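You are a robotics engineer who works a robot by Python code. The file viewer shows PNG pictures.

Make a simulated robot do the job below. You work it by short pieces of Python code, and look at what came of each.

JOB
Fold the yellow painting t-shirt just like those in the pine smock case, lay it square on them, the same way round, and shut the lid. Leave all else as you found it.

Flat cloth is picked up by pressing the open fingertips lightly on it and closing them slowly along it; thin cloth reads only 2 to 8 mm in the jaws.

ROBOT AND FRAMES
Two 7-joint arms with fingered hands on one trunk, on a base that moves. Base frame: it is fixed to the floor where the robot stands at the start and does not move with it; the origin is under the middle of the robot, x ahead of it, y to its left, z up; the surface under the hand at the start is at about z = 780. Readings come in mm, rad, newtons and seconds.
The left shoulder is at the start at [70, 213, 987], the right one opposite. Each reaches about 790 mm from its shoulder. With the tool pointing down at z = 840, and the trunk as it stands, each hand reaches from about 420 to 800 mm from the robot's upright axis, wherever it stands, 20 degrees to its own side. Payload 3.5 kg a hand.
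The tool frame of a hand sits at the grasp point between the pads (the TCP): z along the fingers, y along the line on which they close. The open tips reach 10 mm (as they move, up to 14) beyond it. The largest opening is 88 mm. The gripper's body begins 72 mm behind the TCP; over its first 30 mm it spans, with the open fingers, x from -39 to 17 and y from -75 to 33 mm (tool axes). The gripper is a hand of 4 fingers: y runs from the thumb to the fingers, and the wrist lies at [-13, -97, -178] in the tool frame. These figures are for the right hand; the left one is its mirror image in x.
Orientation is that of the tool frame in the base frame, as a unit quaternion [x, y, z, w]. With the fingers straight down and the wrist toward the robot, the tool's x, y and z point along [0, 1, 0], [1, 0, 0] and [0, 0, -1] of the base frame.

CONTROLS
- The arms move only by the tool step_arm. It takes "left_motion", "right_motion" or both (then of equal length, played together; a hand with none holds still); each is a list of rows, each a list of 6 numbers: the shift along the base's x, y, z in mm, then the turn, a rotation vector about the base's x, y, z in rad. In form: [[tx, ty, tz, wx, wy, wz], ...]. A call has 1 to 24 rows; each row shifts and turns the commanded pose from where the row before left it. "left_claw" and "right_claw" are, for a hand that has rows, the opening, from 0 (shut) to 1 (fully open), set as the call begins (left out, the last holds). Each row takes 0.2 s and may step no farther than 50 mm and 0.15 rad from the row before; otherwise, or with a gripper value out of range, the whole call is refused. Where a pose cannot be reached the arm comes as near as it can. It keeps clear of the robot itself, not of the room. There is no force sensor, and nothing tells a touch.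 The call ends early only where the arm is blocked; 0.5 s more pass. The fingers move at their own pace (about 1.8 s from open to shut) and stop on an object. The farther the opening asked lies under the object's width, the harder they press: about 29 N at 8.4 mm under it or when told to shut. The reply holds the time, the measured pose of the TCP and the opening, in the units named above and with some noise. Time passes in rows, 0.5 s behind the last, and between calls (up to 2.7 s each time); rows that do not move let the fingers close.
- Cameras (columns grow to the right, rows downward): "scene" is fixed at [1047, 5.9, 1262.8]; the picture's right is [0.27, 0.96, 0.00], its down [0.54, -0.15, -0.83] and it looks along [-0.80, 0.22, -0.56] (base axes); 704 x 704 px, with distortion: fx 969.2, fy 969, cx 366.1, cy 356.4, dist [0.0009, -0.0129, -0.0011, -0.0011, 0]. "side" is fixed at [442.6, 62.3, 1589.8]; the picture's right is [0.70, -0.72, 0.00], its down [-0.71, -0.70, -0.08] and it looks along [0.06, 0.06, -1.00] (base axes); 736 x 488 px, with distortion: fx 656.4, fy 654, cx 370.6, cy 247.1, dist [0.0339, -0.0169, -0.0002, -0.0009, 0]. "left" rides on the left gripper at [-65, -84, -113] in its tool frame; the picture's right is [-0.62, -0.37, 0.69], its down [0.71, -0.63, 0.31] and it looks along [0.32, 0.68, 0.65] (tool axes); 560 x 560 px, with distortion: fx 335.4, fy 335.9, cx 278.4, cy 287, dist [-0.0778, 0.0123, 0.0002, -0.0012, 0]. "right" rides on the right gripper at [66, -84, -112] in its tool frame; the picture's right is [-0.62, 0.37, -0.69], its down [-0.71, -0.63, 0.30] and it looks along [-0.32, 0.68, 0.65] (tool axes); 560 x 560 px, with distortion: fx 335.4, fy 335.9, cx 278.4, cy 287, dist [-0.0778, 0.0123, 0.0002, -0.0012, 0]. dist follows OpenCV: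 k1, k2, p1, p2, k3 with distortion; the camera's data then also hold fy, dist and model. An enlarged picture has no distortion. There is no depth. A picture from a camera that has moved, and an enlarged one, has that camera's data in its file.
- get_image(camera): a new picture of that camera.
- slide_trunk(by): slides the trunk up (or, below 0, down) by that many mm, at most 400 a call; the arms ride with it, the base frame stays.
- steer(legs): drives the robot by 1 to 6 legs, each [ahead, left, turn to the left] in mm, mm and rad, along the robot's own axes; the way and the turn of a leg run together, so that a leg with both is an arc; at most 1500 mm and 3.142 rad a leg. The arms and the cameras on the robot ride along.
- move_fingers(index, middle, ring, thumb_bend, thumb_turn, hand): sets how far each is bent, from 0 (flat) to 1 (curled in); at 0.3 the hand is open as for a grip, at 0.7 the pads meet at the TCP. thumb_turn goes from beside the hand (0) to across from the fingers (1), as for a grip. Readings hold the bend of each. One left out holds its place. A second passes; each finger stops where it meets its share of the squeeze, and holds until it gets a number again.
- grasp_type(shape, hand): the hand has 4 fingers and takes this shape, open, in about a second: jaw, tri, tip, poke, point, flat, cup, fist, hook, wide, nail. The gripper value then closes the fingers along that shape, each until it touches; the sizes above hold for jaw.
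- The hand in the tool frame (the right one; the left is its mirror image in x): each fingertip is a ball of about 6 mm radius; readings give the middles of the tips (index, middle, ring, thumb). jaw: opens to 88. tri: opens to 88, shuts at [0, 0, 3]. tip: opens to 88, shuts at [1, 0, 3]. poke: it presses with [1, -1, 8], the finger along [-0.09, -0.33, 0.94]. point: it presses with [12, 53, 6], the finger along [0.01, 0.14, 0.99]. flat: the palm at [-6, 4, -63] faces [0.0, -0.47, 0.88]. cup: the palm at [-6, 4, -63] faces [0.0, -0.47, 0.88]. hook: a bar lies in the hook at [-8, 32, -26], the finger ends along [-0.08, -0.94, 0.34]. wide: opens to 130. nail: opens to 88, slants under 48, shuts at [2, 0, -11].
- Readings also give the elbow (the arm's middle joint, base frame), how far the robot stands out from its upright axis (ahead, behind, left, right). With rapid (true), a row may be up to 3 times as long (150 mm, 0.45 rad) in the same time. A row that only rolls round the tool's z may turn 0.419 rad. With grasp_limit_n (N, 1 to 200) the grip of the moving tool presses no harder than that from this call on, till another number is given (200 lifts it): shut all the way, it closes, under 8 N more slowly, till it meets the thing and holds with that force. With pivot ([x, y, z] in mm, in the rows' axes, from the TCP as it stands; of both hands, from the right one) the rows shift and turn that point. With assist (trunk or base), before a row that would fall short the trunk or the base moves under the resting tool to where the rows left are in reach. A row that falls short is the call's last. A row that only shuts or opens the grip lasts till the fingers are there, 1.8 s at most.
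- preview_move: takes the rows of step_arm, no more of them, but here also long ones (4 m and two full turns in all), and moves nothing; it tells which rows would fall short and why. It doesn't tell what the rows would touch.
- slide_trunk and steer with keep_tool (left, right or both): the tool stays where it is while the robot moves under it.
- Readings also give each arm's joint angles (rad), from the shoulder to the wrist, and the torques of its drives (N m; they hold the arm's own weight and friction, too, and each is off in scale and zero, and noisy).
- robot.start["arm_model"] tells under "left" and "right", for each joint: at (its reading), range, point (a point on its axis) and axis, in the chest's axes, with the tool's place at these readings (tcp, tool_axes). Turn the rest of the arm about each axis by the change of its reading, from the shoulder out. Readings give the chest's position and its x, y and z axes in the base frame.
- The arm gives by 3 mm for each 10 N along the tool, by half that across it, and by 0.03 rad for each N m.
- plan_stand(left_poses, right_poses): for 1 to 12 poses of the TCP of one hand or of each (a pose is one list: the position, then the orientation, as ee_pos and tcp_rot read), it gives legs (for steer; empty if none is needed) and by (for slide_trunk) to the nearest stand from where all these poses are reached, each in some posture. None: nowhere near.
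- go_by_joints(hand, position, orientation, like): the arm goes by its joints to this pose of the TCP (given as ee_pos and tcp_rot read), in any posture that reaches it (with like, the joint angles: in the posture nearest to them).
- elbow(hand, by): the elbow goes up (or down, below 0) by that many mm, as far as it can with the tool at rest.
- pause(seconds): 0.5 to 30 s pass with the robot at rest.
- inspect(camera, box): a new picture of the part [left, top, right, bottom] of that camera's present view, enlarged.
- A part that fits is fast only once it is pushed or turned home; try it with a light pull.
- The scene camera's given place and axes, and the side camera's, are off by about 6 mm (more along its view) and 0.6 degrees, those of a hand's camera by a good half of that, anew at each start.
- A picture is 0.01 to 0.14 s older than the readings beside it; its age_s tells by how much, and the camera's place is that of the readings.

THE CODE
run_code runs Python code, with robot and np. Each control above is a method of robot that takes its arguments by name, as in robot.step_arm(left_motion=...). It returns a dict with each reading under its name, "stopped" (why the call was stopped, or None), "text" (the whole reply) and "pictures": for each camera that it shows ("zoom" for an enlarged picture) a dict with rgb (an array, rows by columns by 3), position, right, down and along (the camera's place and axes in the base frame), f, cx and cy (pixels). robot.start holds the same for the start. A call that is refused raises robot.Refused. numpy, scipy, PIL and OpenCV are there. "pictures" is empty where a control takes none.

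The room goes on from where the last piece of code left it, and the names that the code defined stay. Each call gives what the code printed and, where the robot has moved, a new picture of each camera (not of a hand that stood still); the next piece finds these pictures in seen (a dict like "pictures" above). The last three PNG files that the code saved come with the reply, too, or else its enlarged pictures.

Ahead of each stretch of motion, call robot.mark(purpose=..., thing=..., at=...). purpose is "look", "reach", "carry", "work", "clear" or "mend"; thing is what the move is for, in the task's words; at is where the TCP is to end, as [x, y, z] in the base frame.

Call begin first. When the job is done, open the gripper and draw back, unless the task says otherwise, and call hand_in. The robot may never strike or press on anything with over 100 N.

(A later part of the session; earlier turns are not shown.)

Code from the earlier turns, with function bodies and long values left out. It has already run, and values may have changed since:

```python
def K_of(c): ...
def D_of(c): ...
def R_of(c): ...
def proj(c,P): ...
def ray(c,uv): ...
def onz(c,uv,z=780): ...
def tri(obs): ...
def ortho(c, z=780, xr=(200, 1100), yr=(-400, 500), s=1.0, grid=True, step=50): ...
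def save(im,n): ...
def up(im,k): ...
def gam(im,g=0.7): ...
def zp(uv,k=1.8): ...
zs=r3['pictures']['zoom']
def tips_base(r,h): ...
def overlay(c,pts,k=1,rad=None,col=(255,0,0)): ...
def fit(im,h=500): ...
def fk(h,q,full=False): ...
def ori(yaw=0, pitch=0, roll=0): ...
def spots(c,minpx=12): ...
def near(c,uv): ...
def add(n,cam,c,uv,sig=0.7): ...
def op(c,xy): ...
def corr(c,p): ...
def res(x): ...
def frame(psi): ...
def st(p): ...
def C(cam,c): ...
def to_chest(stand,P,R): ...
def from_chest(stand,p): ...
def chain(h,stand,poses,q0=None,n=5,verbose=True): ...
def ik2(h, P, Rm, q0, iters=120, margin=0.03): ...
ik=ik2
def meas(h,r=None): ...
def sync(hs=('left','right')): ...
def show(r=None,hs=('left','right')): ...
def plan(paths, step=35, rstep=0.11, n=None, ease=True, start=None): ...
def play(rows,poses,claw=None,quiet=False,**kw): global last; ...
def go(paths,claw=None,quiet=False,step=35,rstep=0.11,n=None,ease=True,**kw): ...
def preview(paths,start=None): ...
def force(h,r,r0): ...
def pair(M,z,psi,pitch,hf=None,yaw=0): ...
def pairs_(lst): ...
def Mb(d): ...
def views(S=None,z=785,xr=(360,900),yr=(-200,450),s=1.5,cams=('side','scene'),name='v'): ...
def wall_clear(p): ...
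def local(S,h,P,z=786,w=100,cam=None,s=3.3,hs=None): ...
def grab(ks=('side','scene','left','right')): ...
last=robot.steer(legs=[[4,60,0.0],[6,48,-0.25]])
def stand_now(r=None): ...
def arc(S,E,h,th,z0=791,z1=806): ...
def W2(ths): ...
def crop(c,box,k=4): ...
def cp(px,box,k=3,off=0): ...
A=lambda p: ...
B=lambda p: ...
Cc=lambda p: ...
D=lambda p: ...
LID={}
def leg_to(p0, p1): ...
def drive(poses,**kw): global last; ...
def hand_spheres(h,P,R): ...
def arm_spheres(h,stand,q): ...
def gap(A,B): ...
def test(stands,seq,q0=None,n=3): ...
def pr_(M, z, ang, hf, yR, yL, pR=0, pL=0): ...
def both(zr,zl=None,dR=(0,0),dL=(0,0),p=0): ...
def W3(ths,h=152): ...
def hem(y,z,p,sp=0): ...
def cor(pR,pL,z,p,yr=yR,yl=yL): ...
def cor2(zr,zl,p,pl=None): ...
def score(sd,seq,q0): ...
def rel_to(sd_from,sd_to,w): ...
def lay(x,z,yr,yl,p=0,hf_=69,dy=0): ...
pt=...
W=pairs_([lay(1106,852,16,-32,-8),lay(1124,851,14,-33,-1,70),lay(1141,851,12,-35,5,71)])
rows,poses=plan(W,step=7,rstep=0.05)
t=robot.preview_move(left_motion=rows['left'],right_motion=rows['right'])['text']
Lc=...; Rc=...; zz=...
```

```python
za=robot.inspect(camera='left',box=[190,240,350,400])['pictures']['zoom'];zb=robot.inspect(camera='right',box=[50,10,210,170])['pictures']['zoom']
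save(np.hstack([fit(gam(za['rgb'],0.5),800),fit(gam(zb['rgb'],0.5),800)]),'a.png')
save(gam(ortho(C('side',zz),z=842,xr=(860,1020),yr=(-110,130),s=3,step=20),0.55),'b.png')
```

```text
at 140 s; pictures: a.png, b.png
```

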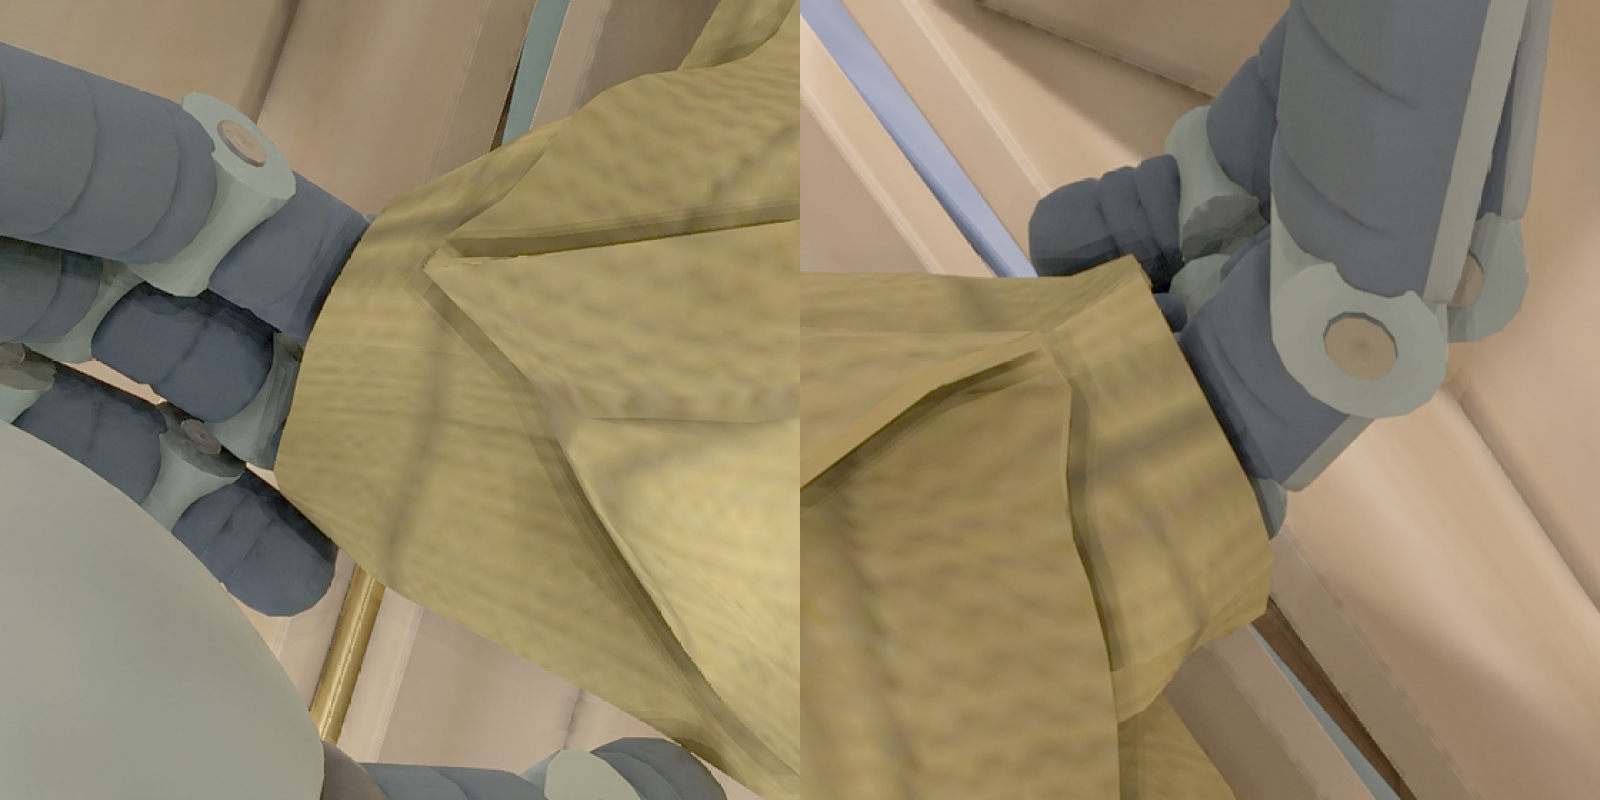

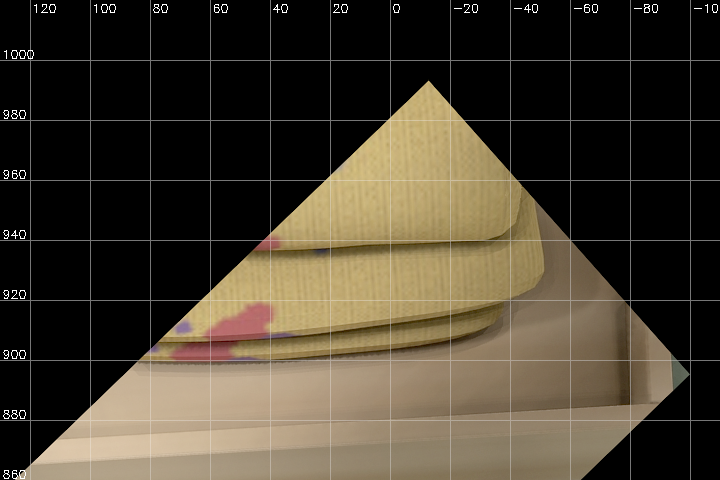

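```python
robot.mark(purpose='mend',thing="left fingers out of the t-shirt's hem",at=[1085.,135.,895.])
sync()
W={'left':[([1116,128,853],ori(-35,5)),([1096,132,866],ori(-35,5)),([1085,135,893],ori(-35,5))],'right':[([1143,-16,866],ori(12,6)),([1130,-17,882],ori(12,6)),([1110,-20,900],ori(12,5))]}
rows,poses=plan(W,step=9,rstep=0.05)
t=robot.preview_move(left_motion=rows['left'],right_motion=rows['right'])['text'];print(len(rows['left']),t)
if t.startswith('every'):
    play(rows,poses,claw={'left':0.62,'right':0.38})
    for h in('left','right'):print(h,tips_base(last,h).round(1).tolist())
    S30=grab()
    save(np.hstack([up(gam(S30['left']['rgb'],0.55),1.5),up(gam(S30['right']['rgb'],0.55),1.5)]),'a.png')
```

```text
11 every row is in reach
left fingertips at the last pose, as now bent (base frame): [[1101.0, 118.0, 892.0], [1110.0, 131.0, 893.0], [1117.0, 142.0, 895.0], [1066.0, 150.0, 889.0]]
right fingertips at the last pose, as now bent (base frame): [[1130.0, -10.0, 898.0], [1134.0, -23.0, 898.0], [1137.0, -37.0, 901.0], [1087.0, -24.0, 895.0]]
t 143.6 stopped None base [767.4, 476.0, -1.124] chest z 1128.7
  left [1084.   135.4  892.7] lag [-1.   0.4 -0.3] [-0.002 -0.001  0.001] open 55.5 elbow [1069.4, 279.7, 1305.1] q [ 2.28 -0.02  0.75  2.26  1.15  0.26  1.01]
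  right [1110.5  -19.2  899.4] lag [ 0.5  0.8 -0.6] [ 0.005 -0.    -0.001] open 34.1 elbow [752.5, 60.2, 1162.9] q [ 1.72  0.02  1.16  0.94  0.52 -0.53 -1.61]
left [[1107.9, 112.3, 891.8], [1116.8, 123.9, 891.0], [1125.9, 134.3, 896.5], [1056.2, 155.0, 886.8]]
right [[1131.7, -9.5, 898.1], [1135.5, -23.3, 897.4], [1137.8, -36.8, 901.8], [1087.8, -23.8, 895.3]]
at 144 s; pictures: scene, right, left, side, a.png
```

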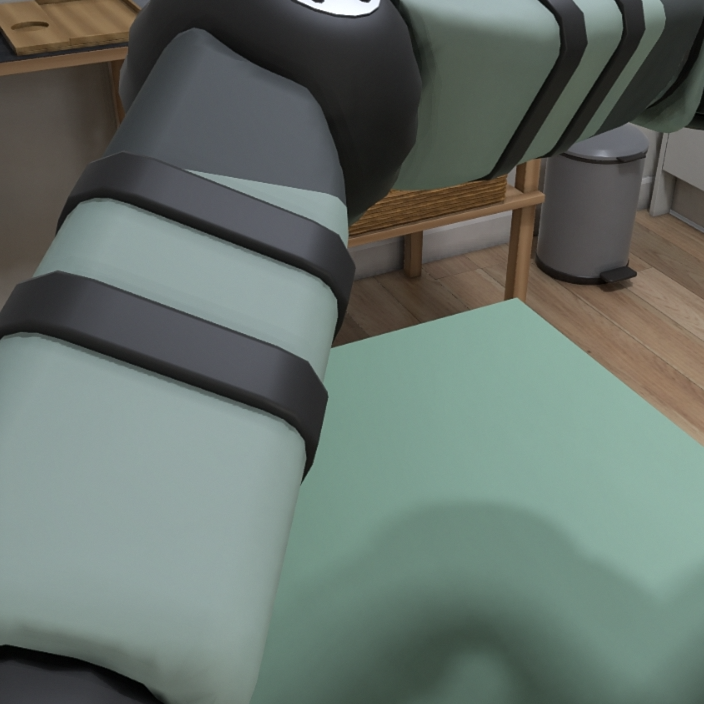

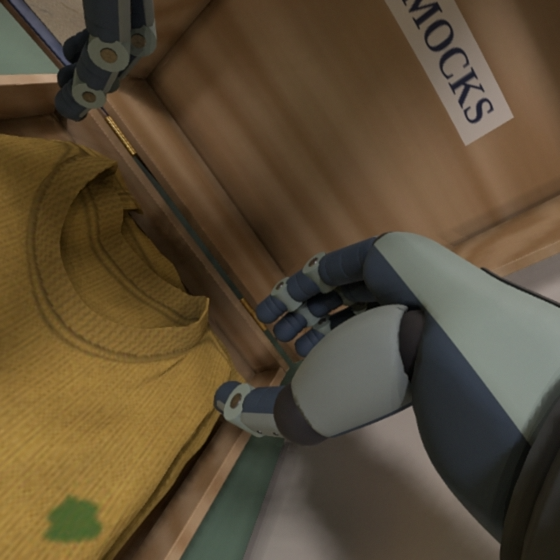

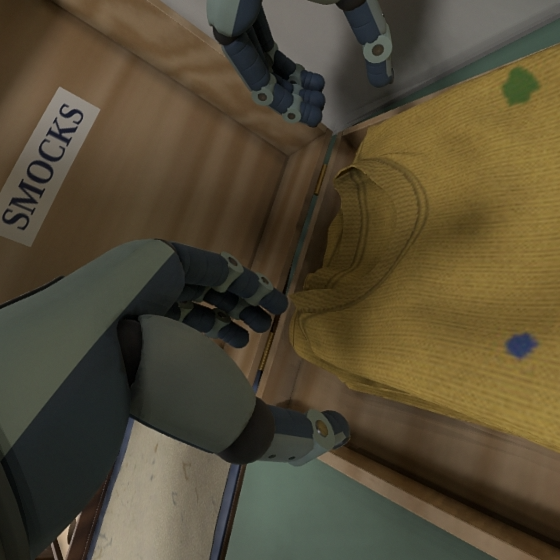

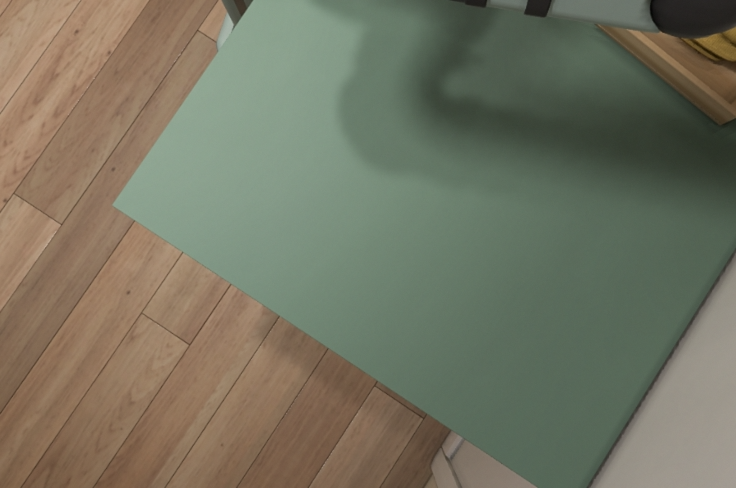

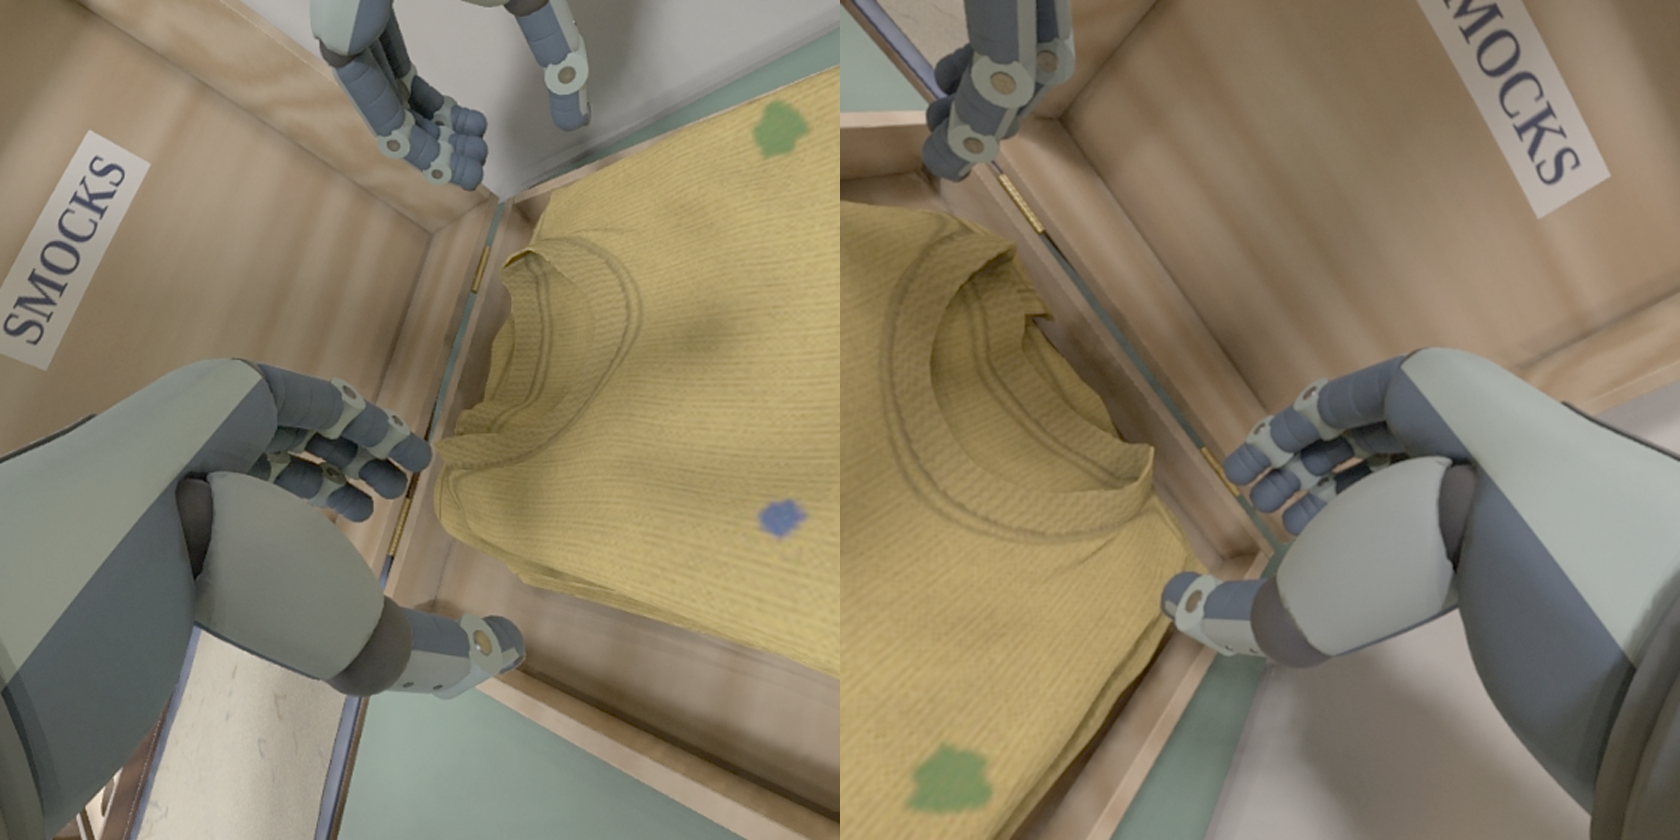

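```python
def cam_at(h,P,R):
    c=dict(S30[h]);P0,R0_=meas(h);M=R@R0_.T
    c['position']=np.array(P)+M@(np.array(S30[h]['position'])-P0)
    for k in('right','down','along'):c[k]=M@np.array(S30[h][k])
    return c
corn=[(912,125,845),(928,-52,845),(1150,140,840),(1145,-38,840)]
for h,P,R in[('left',(990,225,1020),ori(-55,0)),('left',(1020,215,1010),ori(-60,0)),('left',(1040,200,1020),ori(-60,0)),('right',(960,-40,1010),ori(5,5)),('right',(980,-60,1020),ori(0,5)),('right',(940,-70,1010),ori(5,5))]:
    print(h,P,proj(cam_at(h,P,R),corn).round(0).tolist())
```

```text
left (990, 225, 1020) [[517.0, 250.0], [459.0, 103.0], [295.0, 320.0], [302.0, 198.0]]
left (1020, 215, 1010) [[548.0, 237.0], [462.0, 95.0], [305.0, 333.0], [301.0, 205.0]]
left (1040, 200, 1020) [[589.0, 250.0], [491.0, 100.0], [325.0, 344.0], [318.0, 210.0]]
right (960, -40, 1010) [[-142.0, 269.0], [96.0, 450.0], [124.0, 151.0], [225.0, 280.0]]
right (980, -60, 1020) [[-10000.0, -10000.0], [53.0, 462.0], [70.0, 138.0], [190.0, 270.0]]
right (940, -70, 1010) [[-141.0, 214.0], [87.0, 400.0], [119.0, 124.0], [217.0, 252.0]]
at 144 s; pictures: none, as the robot has not moved
```

```python
robot.mark(purpose='clear',thing='folded t-shirt',at=[1020.,215.,1010.])
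W={'left':[([1065,165,950],ori(-46,3)),([1020,215,1010],ori(-60,0))],'right':[([1075,-22,960],ori(8,9)),([1010,-20,1040],ori(4,14))]}
rows,poses=plan(W,step=28)
t=robot.preview_move(left_motion=rows['left'],right_motion=rows['right'])['text'];print(len(rows['left']),t)
if t.startswith('every'):
    play(rows,poses)
    S31=grab()
    zL=robot.inspect(camera='left',box=[280,70,560,350])['pictures']['zoom']
    save(up(gam(zL['rgb'],0.6),1.8),'b.png')
    save(np.hstack([gam(ortho(C(k,c),z=845,xr=(860,1220),yr=(-120,220),s=2,step=20),0.65) for k,c in(('left',zL),('right',S31['right']))]),'a.png')
```

```text
9 left hand would fall short: row 6, 7, 8, 9 (row 6: joint 4 at its end (1 is at the shoulder); short by 22.0 mm and 0.052 rad; the last pose is in reach with the trunk moved by -100.0 mm; with assist the robot looks for a place from which the rows are in reach)
left fingertips at the last pose, as now bent (base frame): [[1032.0, 185.0, 1007.0], [1044.0, 192.0, 1007.0], [1057.0, 198.0, 1011.0], [1003.0, 245.0, 1008.0]]
right fingertips at the last pose, as now bent (base frame): [[1031.0, -13.0, 1041.0], [1033.0, -27.0, 1042.0], [1034.0, -41.0, 1045.0], [987.0, -21.0, 1031.0]]
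at 144 s; pictures: scene, side
```

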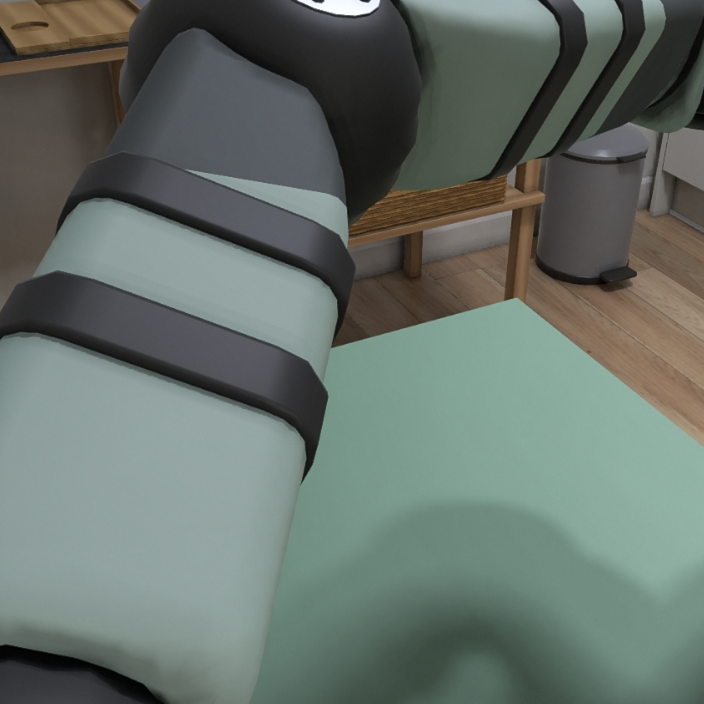

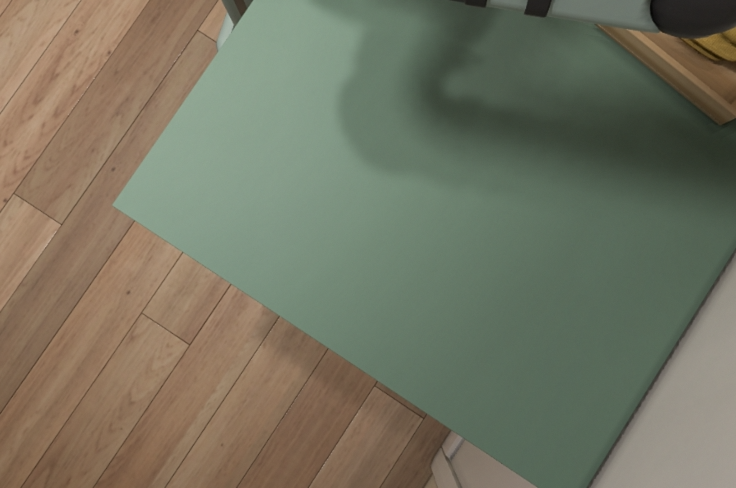

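```python
for h,P,R in[('left',(1050,150,1060),ori(-58,-8)),('left',(1060,170,1080),ori(-55,-8)),('left',(1070,175,1090),ori(-58,-12))]:
    print(h,P,proj(cam_at(h,P,R),corn).round(0).tolist())
W={'left':[([1072,145,965],ori(-44,0)),([1060,170,1080],ori(-55,-8))],'right':[([1075,-22,960],ori(8,9)),([1020,-20,1060],ori(4,16))]}
rows,poses=plan(W,step=28)
t=robot.preview_move(left_motion=rows['left'],right_motion=rows['right'])['text'];print(len(rows['left']),t)
if t.startswith('every'):
    play(rows,poses)
    S31=grab()
    zL=robot.inspect(camera='left',box=[280,120,560,400])['pictures']['zoom']
    save(up(gam(zL['rgb'],0.6),1.8),'b.png')
    save(np.hstack([gam(ortho(C(k,c),z=845,xr=(860,1220),yr=(-120,220),s=2,step=20),0.65) for k,c in(('left',zL),('right',S31['right']))]),'a.png')
```

```text
left (1050, 150, 1060) [[599.0, 306.0], [509.0, 134.0], [339.0, 367.0], [325.0, 226.0]]
left (1060, 170, 1080) [[609.0, 293.0], [531.0, 125.0], [353.0, 345.0], [344.0, 210.0]]
left (1070, 175, 1090) [[594.0, 266.0], [511.0, 111.0], [353.0, 333.0], [334.0, 201.0]]
9 every row is in reach
left fingertips at the last pose, as now bent (base frame): [[1074.0, 142.0, 1073.0], [1086.0, 150.0, 1073.0], [1098.0, 156.0, 1076.0], [1040.0, 199.0, 1083.0]]
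right fingertips at the last pose, as now bent (base frame): [[1041.0, -13.0, 1062.0], [1043.0, -27.0, 1062.0], [1044.0, -41.0, 1065.0], [997.0, -21.0, 1050.0]]
t 146.0 stopped None base [767.4, 476.0, -1.124] chest z 1128.0
  left [1058.7  170.7 1082.3] lag [-1.3  0.7  2.3] [ 0.002  0.003 -0.002] open 55.5 elbow [1144.2, 449.4, 1376.8] q [ 2.76  0.49  1.03  2.23  1.14 -0.38  0.21]
  right [1020.3  -17.7 1059.9] lag [ 0.3  2.3 -0.1] [-0.    -0.001  0.003] open 34.1 elbow [605.4, 41.3, 1232.7] q [ 1.99  0.52  1.34  1.56  0.57 -0.37 -1.39]
at 146 s; pictures: scene, right, left, side, b.png, a.png
```

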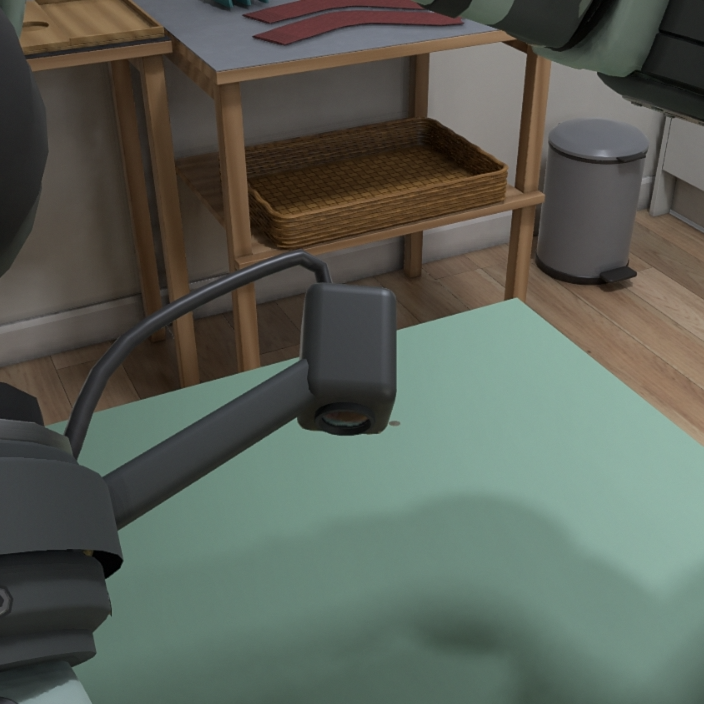

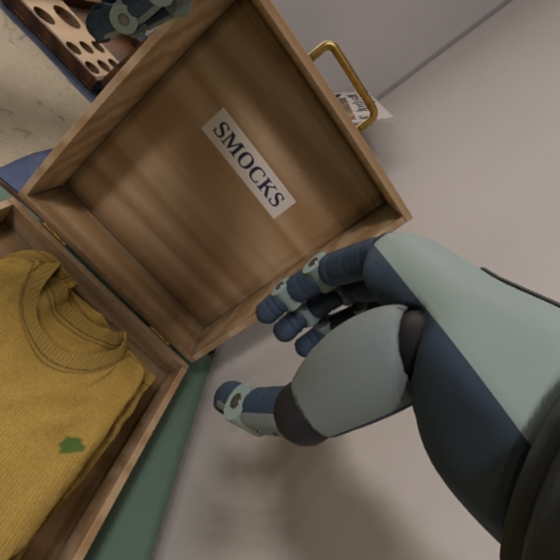

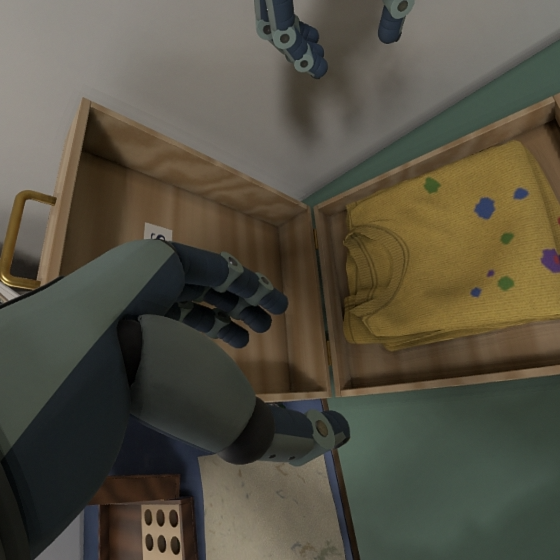

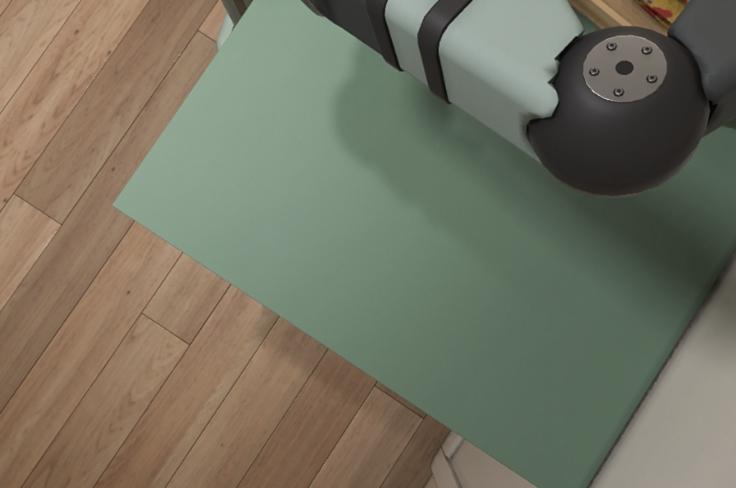

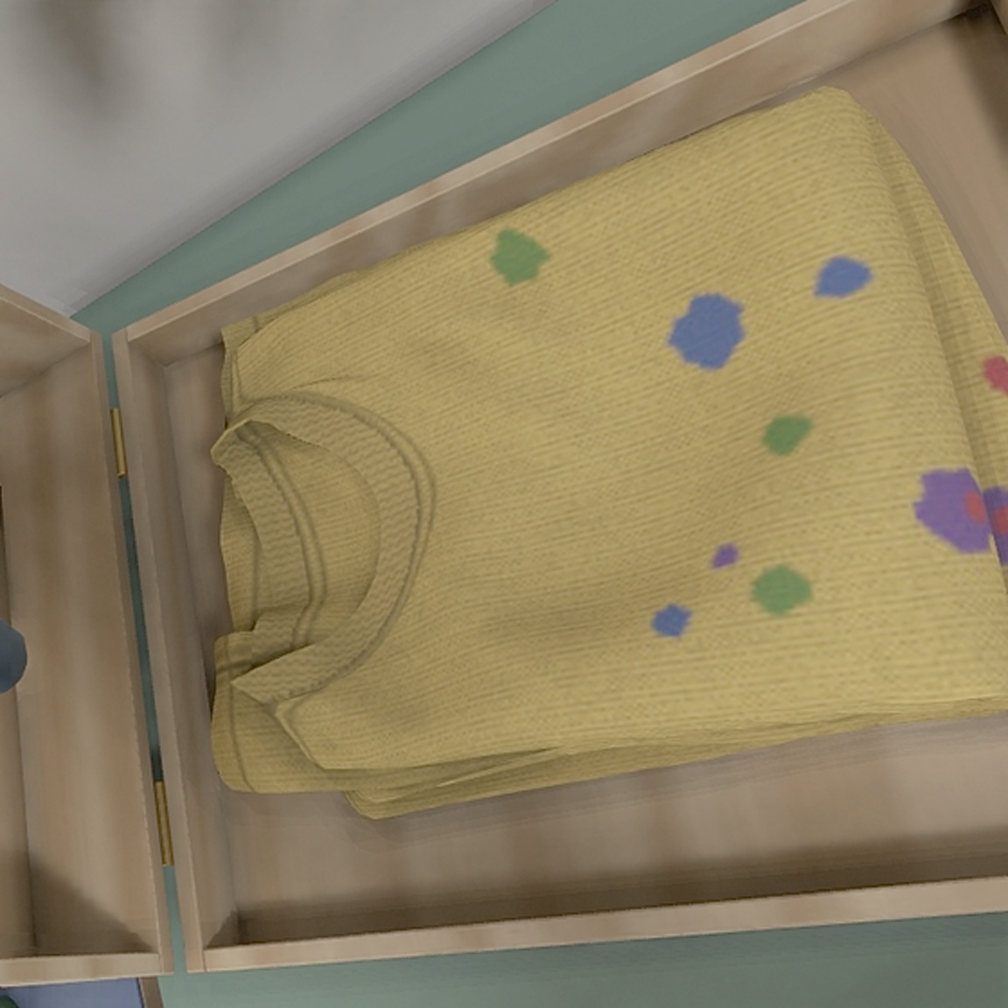

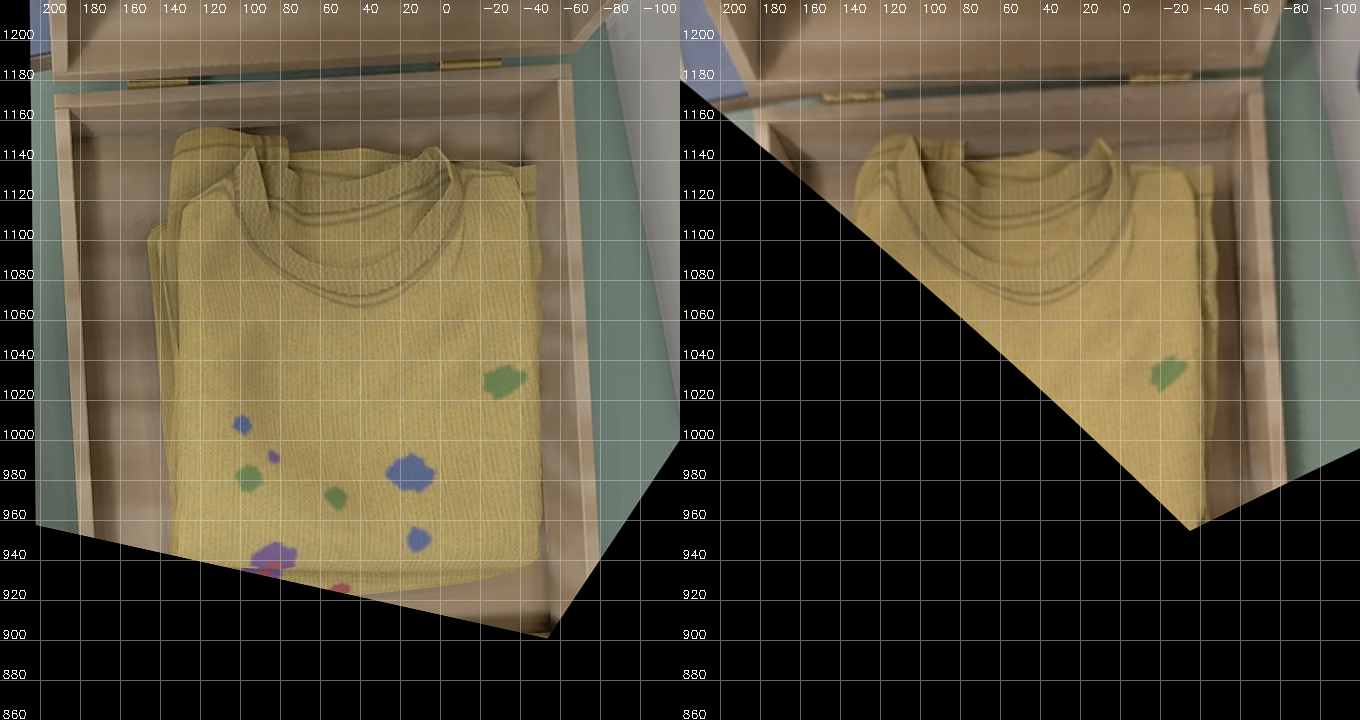

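```python
S32=grab()
print(S32.keys())
print(LID)
show()
from PIL import Image
im=np.hstack([S32['left']['rgb'],S32['right']['rgb']])
Image.fromarray(im).save('/tmp/a.png')
Image.fromarray(S32['scene']['rgb']).save('/tmp/b.png')
Image.fromarray(S32['side']['rgb']).save('/tmp/c.png')
```

```text
dict_keys(['side', 'scene', 'left', 'right'])
{'topL': array([1214.82 ,  194.029, 1130.319]), 'topR': array([1248.331,  -76.34 , 1134.419]), 'handleL': array([1281.281,  101.779, 1156.182]), 'handleR': array([1271.318,   25.738, 1154.063]), 'lab_tl': array([1283.879,  127.404, 1035.493]), 'lab_tr': array([1291.949,   -0.997, 1034.846]), 'lab_bl': array([1275.325,  128.525, 1002.651]), 'hingeL': array([1189.252,  194.486,  825.978]), 'hingeR': array([1204.472,  -77.081,  827.807]), 'rimNL': array([877.781, 174.972, 820.605]), 'rimNR': array([ 895.364, -101.173,  820.542]), 'rimFL': array([1168.779,  192.949,  826.492]), 'inner_tr': array([1302.996,  -61.505, 1116.653]), 'inner_tl': array([1275.161,  187.832, 1114.803]), 'm_green': array([1020.661,  -18.137,  830.347]), 'm_blueB': array([977.405,  24.507, 826.345])}
t 146.0 stopped None base [767.4, 476.0, -1.124] chest z 1128.0
  left [1058.7  170.7 1082.3] lag [-1.3  0.7  2.3] [ 0.002  0.003 -0.002] open 55.5 elbow [1144.2, 449.4, 1376.8] q [ 2.76  0.49  1.03  2.23  1.14 -0.38  0.21]
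  right [1020.3  -17.7 1059.9] lag [ 0.3  2.3 -0.1] [-0.    -0.001  0.003] open 34.1 elbow [605.4, 41.3, 1232.7] q [ 1.99  0.52  1.34  1.56  0.57 -0.37 -1.39]
at 146 s; pictures: a.png, b.png, c.png
```

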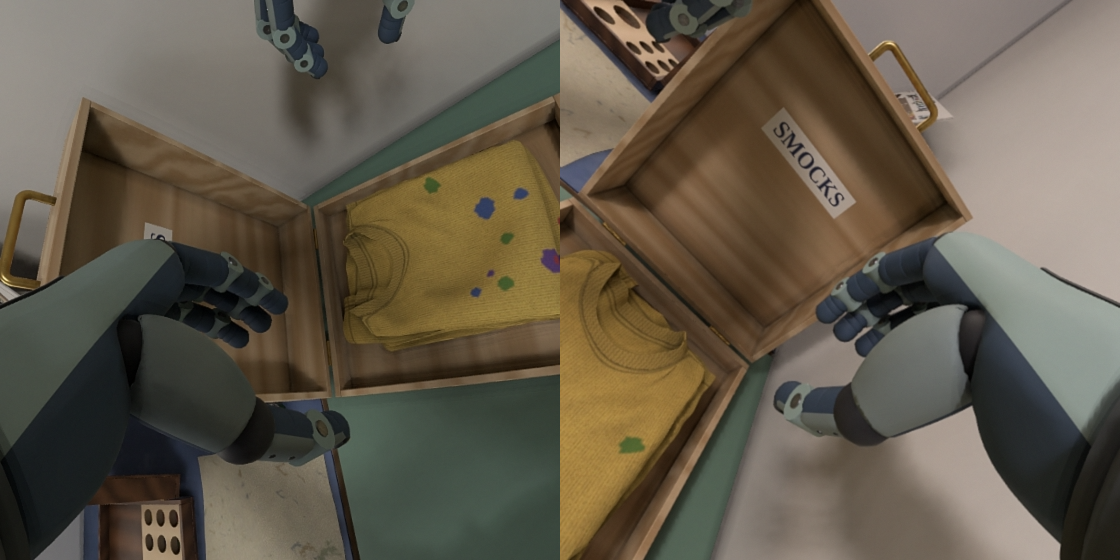

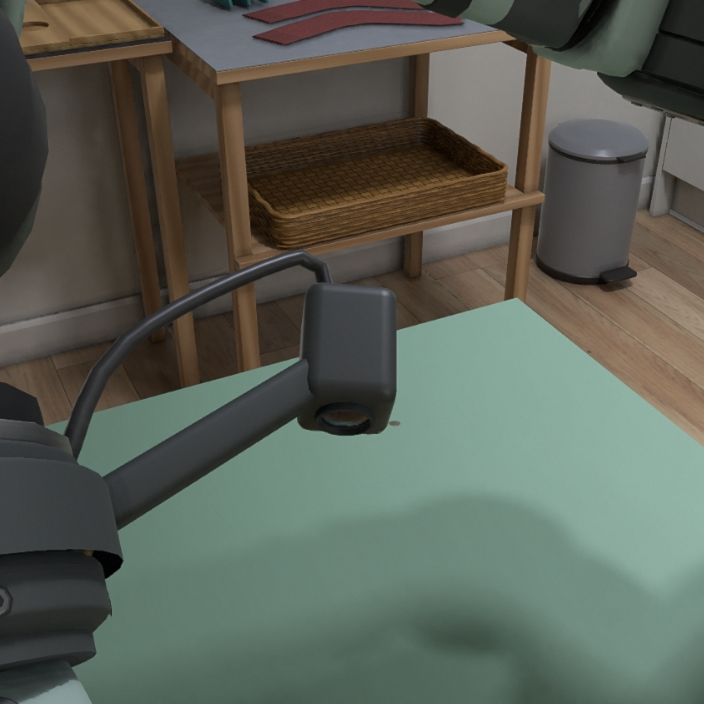

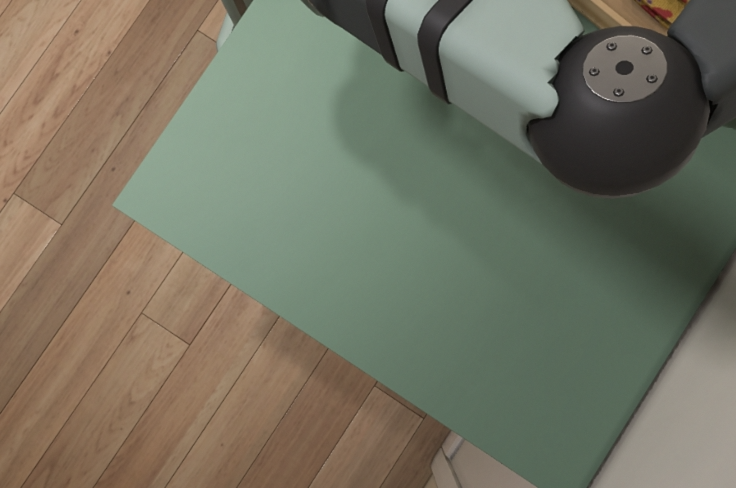

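```python
a=crop(S32['left'],(0,80,120,320),4)
b=crop(S32['right'],(220,0,440,240),4)
print(a.shape if hasattr(a,'shape') else type(a))
save(np.hstack([gam(a),gam(b)]),'a')
a=crop(S32['left'],(280,180,400,420),4)
b=crop(S32['right'],(0,170,220,410),4)
save(np.hstack([gam(a),gam(b)]),'b')
```

```text
(960, 480, 3)
Traceback (most recent call last):
  File "code76", line 4, in <module>
    save(np.hstack([gam(a),gam(b)]),'a')
    ~~~~^^^^^^^^^^^^^^^^^^^^^^^^^^^^^^^^
  File "code2", line 55, in save
    def save(im,n): Image.fromarray(im).save(n)
                    ~~~~~~~~~~~~~~~~~~~~~~~~^^^
ValueError: unknown file extension:
at 146 s; pictures: none, as the robot has not moved
```

```python
a=crop(S32['left'],(0,80,120,320),4)
b=crop(S32['right'],(220,0,440,240),4)
save(np.hstack([gam(a),gam(b)]),'/tmp/a.png')
a=crop(S32['left'],(280,180,400,420),4)
b=crop(S32['right'],(0,170,220,410),4)
save(np.hstack([gam(a),gam(b)]),'/tmp/b.png')
```

```text
at 146 s; pictures: a.png, b.png
```

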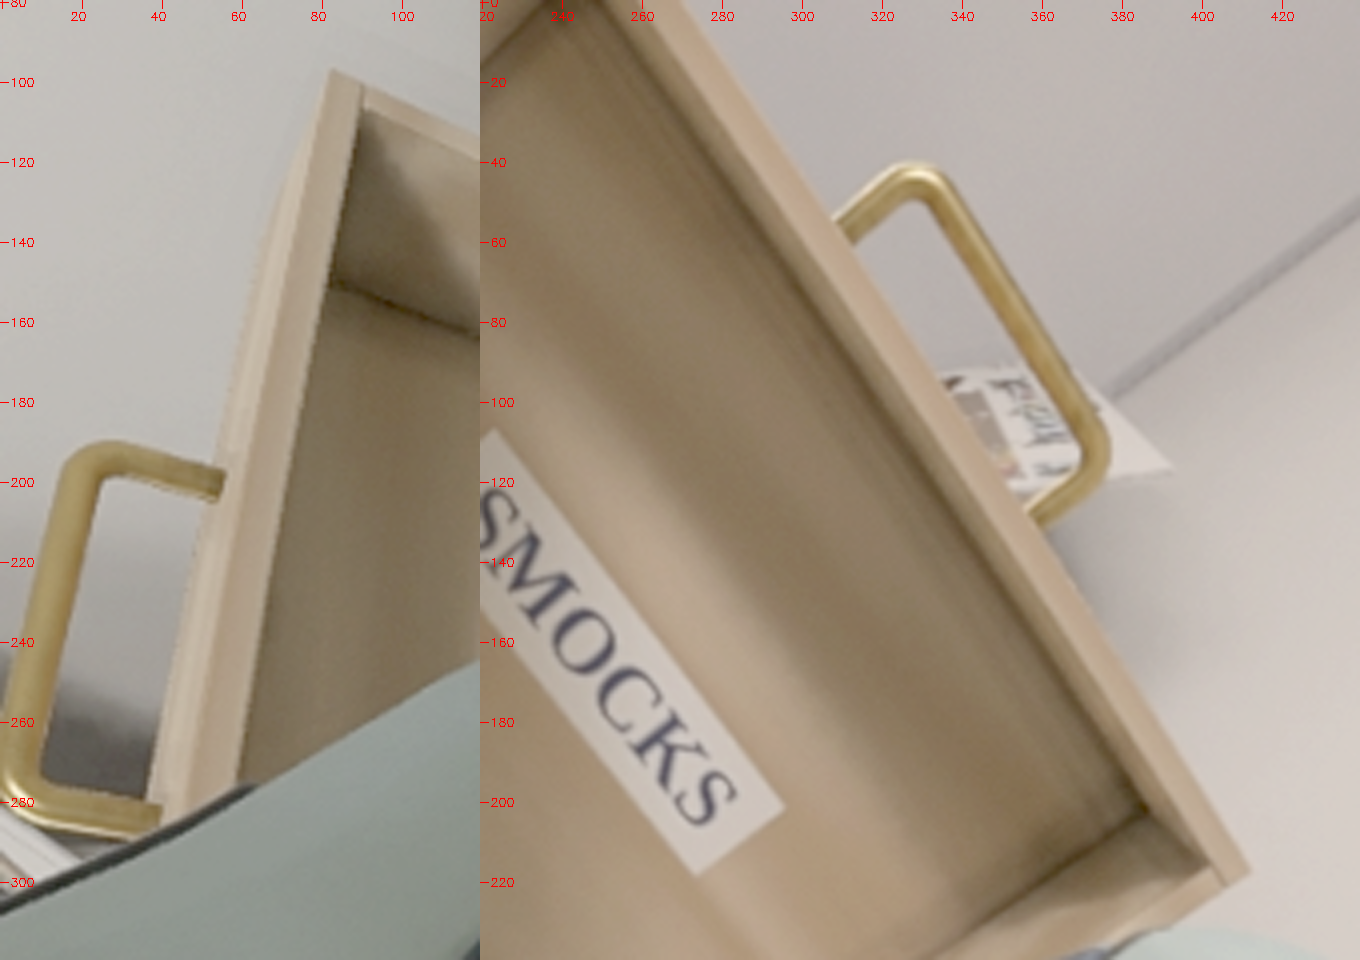

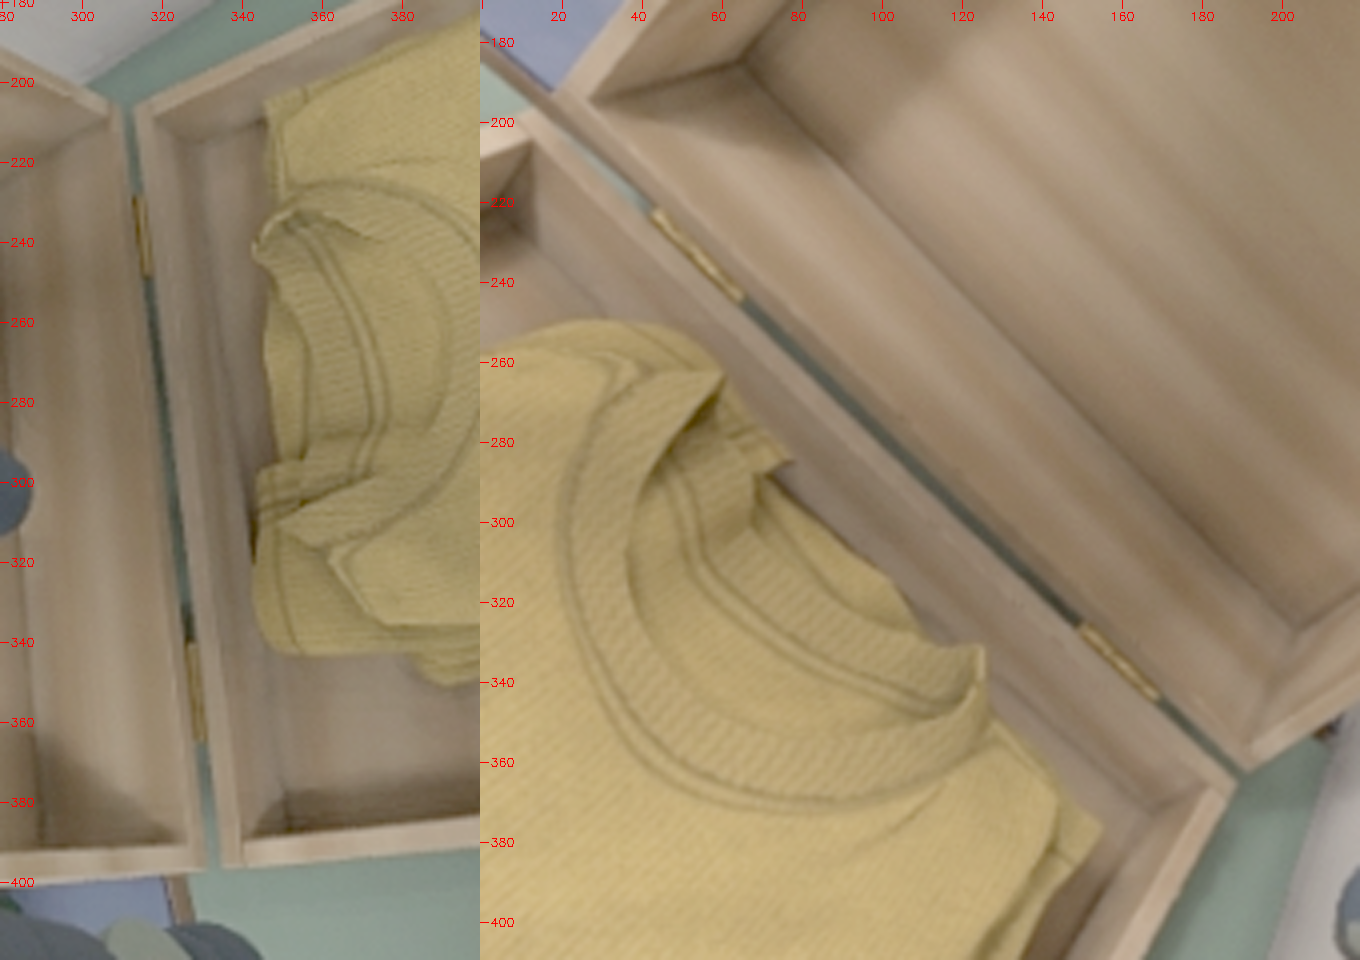

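```python
cl=C('left',S32['left']); cr=C('right',S32['right'])
pts={'hR':((20.5,192.5),(376.5,116)),'hL':((3.5,281),(328.5,41)),'topR':((82.5,96.5),(412,217.5)),
'hingeR_out':((313.5,228.5),(169,344.5)),'hingeR_in':((316.5,249),(150,325.5)),'hingeL_in':((327,340),(65,244.5)),'hingeL_out':((330,365),(43,222)),
'FR':((313,206),(189,366)),'FL':((335,396),(12,197)),'lidBR':((309,206),(191,363)),'lidBL':((331,396),(18,192)),
'innerTR':((82,150.5),(386,203)),'innerTRrim':((90,107),(401,216))}
G={}
for k,(u,v) in pts.items():
    r=tri([(cl,u),(cr,v)])
    print(k,r)
    G[k]=r
```

```text
hR (array([1283.247,   22.209, 1157.714]), [1.4, 1.4])
hL (array([1274.87 ,  103.143, 1156.558]), [0.6, 0.6])
topR (array([1247.779,  -75.637, 1136.623]), [1.5, 1.5])
hingeR_out (array([1201.137,  -41.436,  825.454]), [1.2, 1.2])
hingeR_in (array([1197.681,   -7.398,  827.455]), [0.5, 0.5])
hingeL_in (array([1190.176,  122.968,  826.356]), [0.9, 0.9])
hingeL_out (array([1187.745,  154.959,  827.364]), [0.6, 0.6])
FR (array([1200.202,  -79.166,  824.902]), [0.8, 0.8])
FL (array([1184.742,  193.425,  823.03 ]), [1.5, 1.5])
lidBR (array([1204.257,  -78.736,  828.148]), [1.8, 1.8])
lidBL (array([1186.106,  192.709,  832.163]), [0.5, 0.5])
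innerTR (array([1303.517,  -61.692, 1115.431]), [2.5, 2.5])
innerTRrim (array([1246.916,  -68.146, 1128.64 ]), [1.5, 1.5])
at 146 s; pictures: none, as the robot has not moved
```

```python
G={k:(v[0] if isinstance(v,tuple) else v) for k,v in G.items()}
psi=np.radians(3.7); U=np.array([np.cos(psi),np.sin(psi),0]); V=np.array([-np.sin(psi),np.cos(psi),0]); Z=np.array([0,0,1.])
H=np.mean([G[k] for k in ('hingeR_out','hingeR_in','hingeL_in','hingeL_out')],0)
def luv(p): d=p-H; return np.array([d@U,d@V,d[2]])
for k in G: print(k,luv(G[k]).round(1))
th0=np.degrees(np.arctan2(luv(G['topR'])[2],-luv(G['topR'])[0])); print('H',H,'open angle',th0)
def lidax(th):
    t=np.radians(th); return -np.cos(t)*U+np.sin(t)*Z, np.sin(t)*U+np.cos(t)*Z
A,N=lidax(th0)
for k in ('hL','hR','topR','innerTR','innerTRrim'): d=G[k]-H; print(k,'along',round(d@A,1),'normal',round(d@N,1),'v',round(d@V,1))
# feet of the posts: intersect rays with the handle plane
bar=(G['hL']+G['hR'])/2
def ray(c,uv):
    p1=np.array(onz(c,uv,500.)); p2=np.array(onz(c,uv,1500.)); d=p2-p1; return p1,d/np.linalg.norm(d)
for uv in ((55,200.5),(39,285)):
    p,d=ray(cl,uv); t=((bar-p)@N)/(d@N); q=p+t*d-H; print('foot',round(q@A,1),round(q@V,1))
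print(stand_now())
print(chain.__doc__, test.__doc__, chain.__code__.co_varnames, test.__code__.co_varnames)
print(ori(0,0,20).as_matrix() if hasattr(ori(0,0,20),'as_matrix') else ori(0,0,20))
print(last.keys())
```

```text
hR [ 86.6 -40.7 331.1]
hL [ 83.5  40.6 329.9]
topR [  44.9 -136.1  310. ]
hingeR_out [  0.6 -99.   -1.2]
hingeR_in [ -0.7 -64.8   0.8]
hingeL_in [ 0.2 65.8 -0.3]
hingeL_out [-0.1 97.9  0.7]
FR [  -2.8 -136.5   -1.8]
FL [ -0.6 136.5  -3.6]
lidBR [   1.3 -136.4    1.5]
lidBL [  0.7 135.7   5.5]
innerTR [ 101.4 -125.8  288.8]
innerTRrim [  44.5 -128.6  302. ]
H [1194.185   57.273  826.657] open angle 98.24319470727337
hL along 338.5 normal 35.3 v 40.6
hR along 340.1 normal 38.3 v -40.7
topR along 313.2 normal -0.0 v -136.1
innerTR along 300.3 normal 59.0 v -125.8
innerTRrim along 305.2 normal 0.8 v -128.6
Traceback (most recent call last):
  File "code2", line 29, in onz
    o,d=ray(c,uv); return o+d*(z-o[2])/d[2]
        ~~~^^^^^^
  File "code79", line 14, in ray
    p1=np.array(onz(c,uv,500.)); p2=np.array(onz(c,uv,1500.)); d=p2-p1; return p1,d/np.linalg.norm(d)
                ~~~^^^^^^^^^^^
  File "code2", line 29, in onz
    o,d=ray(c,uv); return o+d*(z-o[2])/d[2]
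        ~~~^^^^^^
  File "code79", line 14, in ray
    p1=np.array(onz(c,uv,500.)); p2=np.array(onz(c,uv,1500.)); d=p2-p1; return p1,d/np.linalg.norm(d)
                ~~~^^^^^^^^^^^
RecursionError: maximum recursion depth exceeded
at 146 s; pictures: none, as the robot has not moved
```

```python
import cv2
print({k:(v if k!='rgb' else None) for k,v in cl.items()})
def ray(c,uv):
    K=np.array([[c['f'],0,c['cx']],[0,c.get('fy',c['f']),c['cy']],[0,0,1.]])
    dist=np.array(c.get('dist',[0,0,0,0,0]),float)
    n=cv2.undistortPoints(np.array([[uv]],float),K,dist)[0,0]
    d=n[0]*np.array(c['right'])+n[1]*np.array(c['down'])+np.array(c['along'])
    return np.array(c['position'],float),d/np.linalg.norm(d)
p=onz(cl,(100,400),900.); print(p,proj(cl,p))
print(tri([(cl,pts['hR'][0]),(cr,pts['hR'][1])]))
for uv in ((55,200.5),(39,285)):
    p,d=ray(cl,uv); t=((bar-p)@N)/(d@N); q=p+t*d-H; print('foot',round(q@A,1),round(q@V,1))
print(stand_now())
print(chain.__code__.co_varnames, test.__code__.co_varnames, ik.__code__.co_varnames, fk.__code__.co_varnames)
R_=ori(0,0,20); print(R_.as_matrix() if hasattr(R_,'as_matrix') else R_)
print(last.keys())
```

```text
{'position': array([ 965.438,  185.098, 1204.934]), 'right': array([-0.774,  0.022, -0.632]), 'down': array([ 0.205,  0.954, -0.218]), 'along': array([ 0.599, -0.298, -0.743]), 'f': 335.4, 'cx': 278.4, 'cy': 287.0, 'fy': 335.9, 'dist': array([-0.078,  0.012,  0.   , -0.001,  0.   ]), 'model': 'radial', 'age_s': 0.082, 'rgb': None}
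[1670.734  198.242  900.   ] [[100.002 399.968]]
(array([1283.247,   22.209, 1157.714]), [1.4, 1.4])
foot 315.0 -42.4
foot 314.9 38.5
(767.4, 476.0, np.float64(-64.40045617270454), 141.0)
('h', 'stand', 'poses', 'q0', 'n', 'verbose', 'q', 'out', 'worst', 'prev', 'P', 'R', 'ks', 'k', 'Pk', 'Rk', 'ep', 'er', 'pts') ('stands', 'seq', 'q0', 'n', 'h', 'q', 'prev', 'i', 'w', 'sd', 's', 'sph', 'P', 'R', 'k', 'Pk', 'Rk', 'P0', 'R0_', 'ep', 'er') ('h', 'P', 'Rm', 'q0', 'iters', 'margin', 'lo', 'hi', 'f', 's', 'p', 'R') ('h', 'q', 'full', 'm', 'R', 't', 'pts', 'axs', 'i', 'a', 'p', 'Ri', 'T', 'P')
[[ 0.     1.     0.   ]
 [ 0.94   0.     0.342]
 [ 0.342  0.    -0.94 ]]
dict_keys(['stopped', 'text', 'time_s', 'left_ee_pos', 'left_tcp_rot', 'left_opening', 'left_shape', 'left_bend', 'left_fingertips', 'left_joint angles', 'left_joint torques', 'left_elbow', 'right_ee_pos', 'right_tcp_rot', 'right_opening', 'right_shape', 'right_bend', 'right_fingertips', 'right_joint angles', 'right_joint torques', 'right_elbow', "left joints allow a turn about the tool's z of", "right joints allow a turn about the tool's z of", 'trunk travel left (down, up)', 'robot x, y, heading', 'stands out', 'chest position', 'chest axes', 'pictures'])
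at 146 s; pictures: none, as the robot has not moved
```

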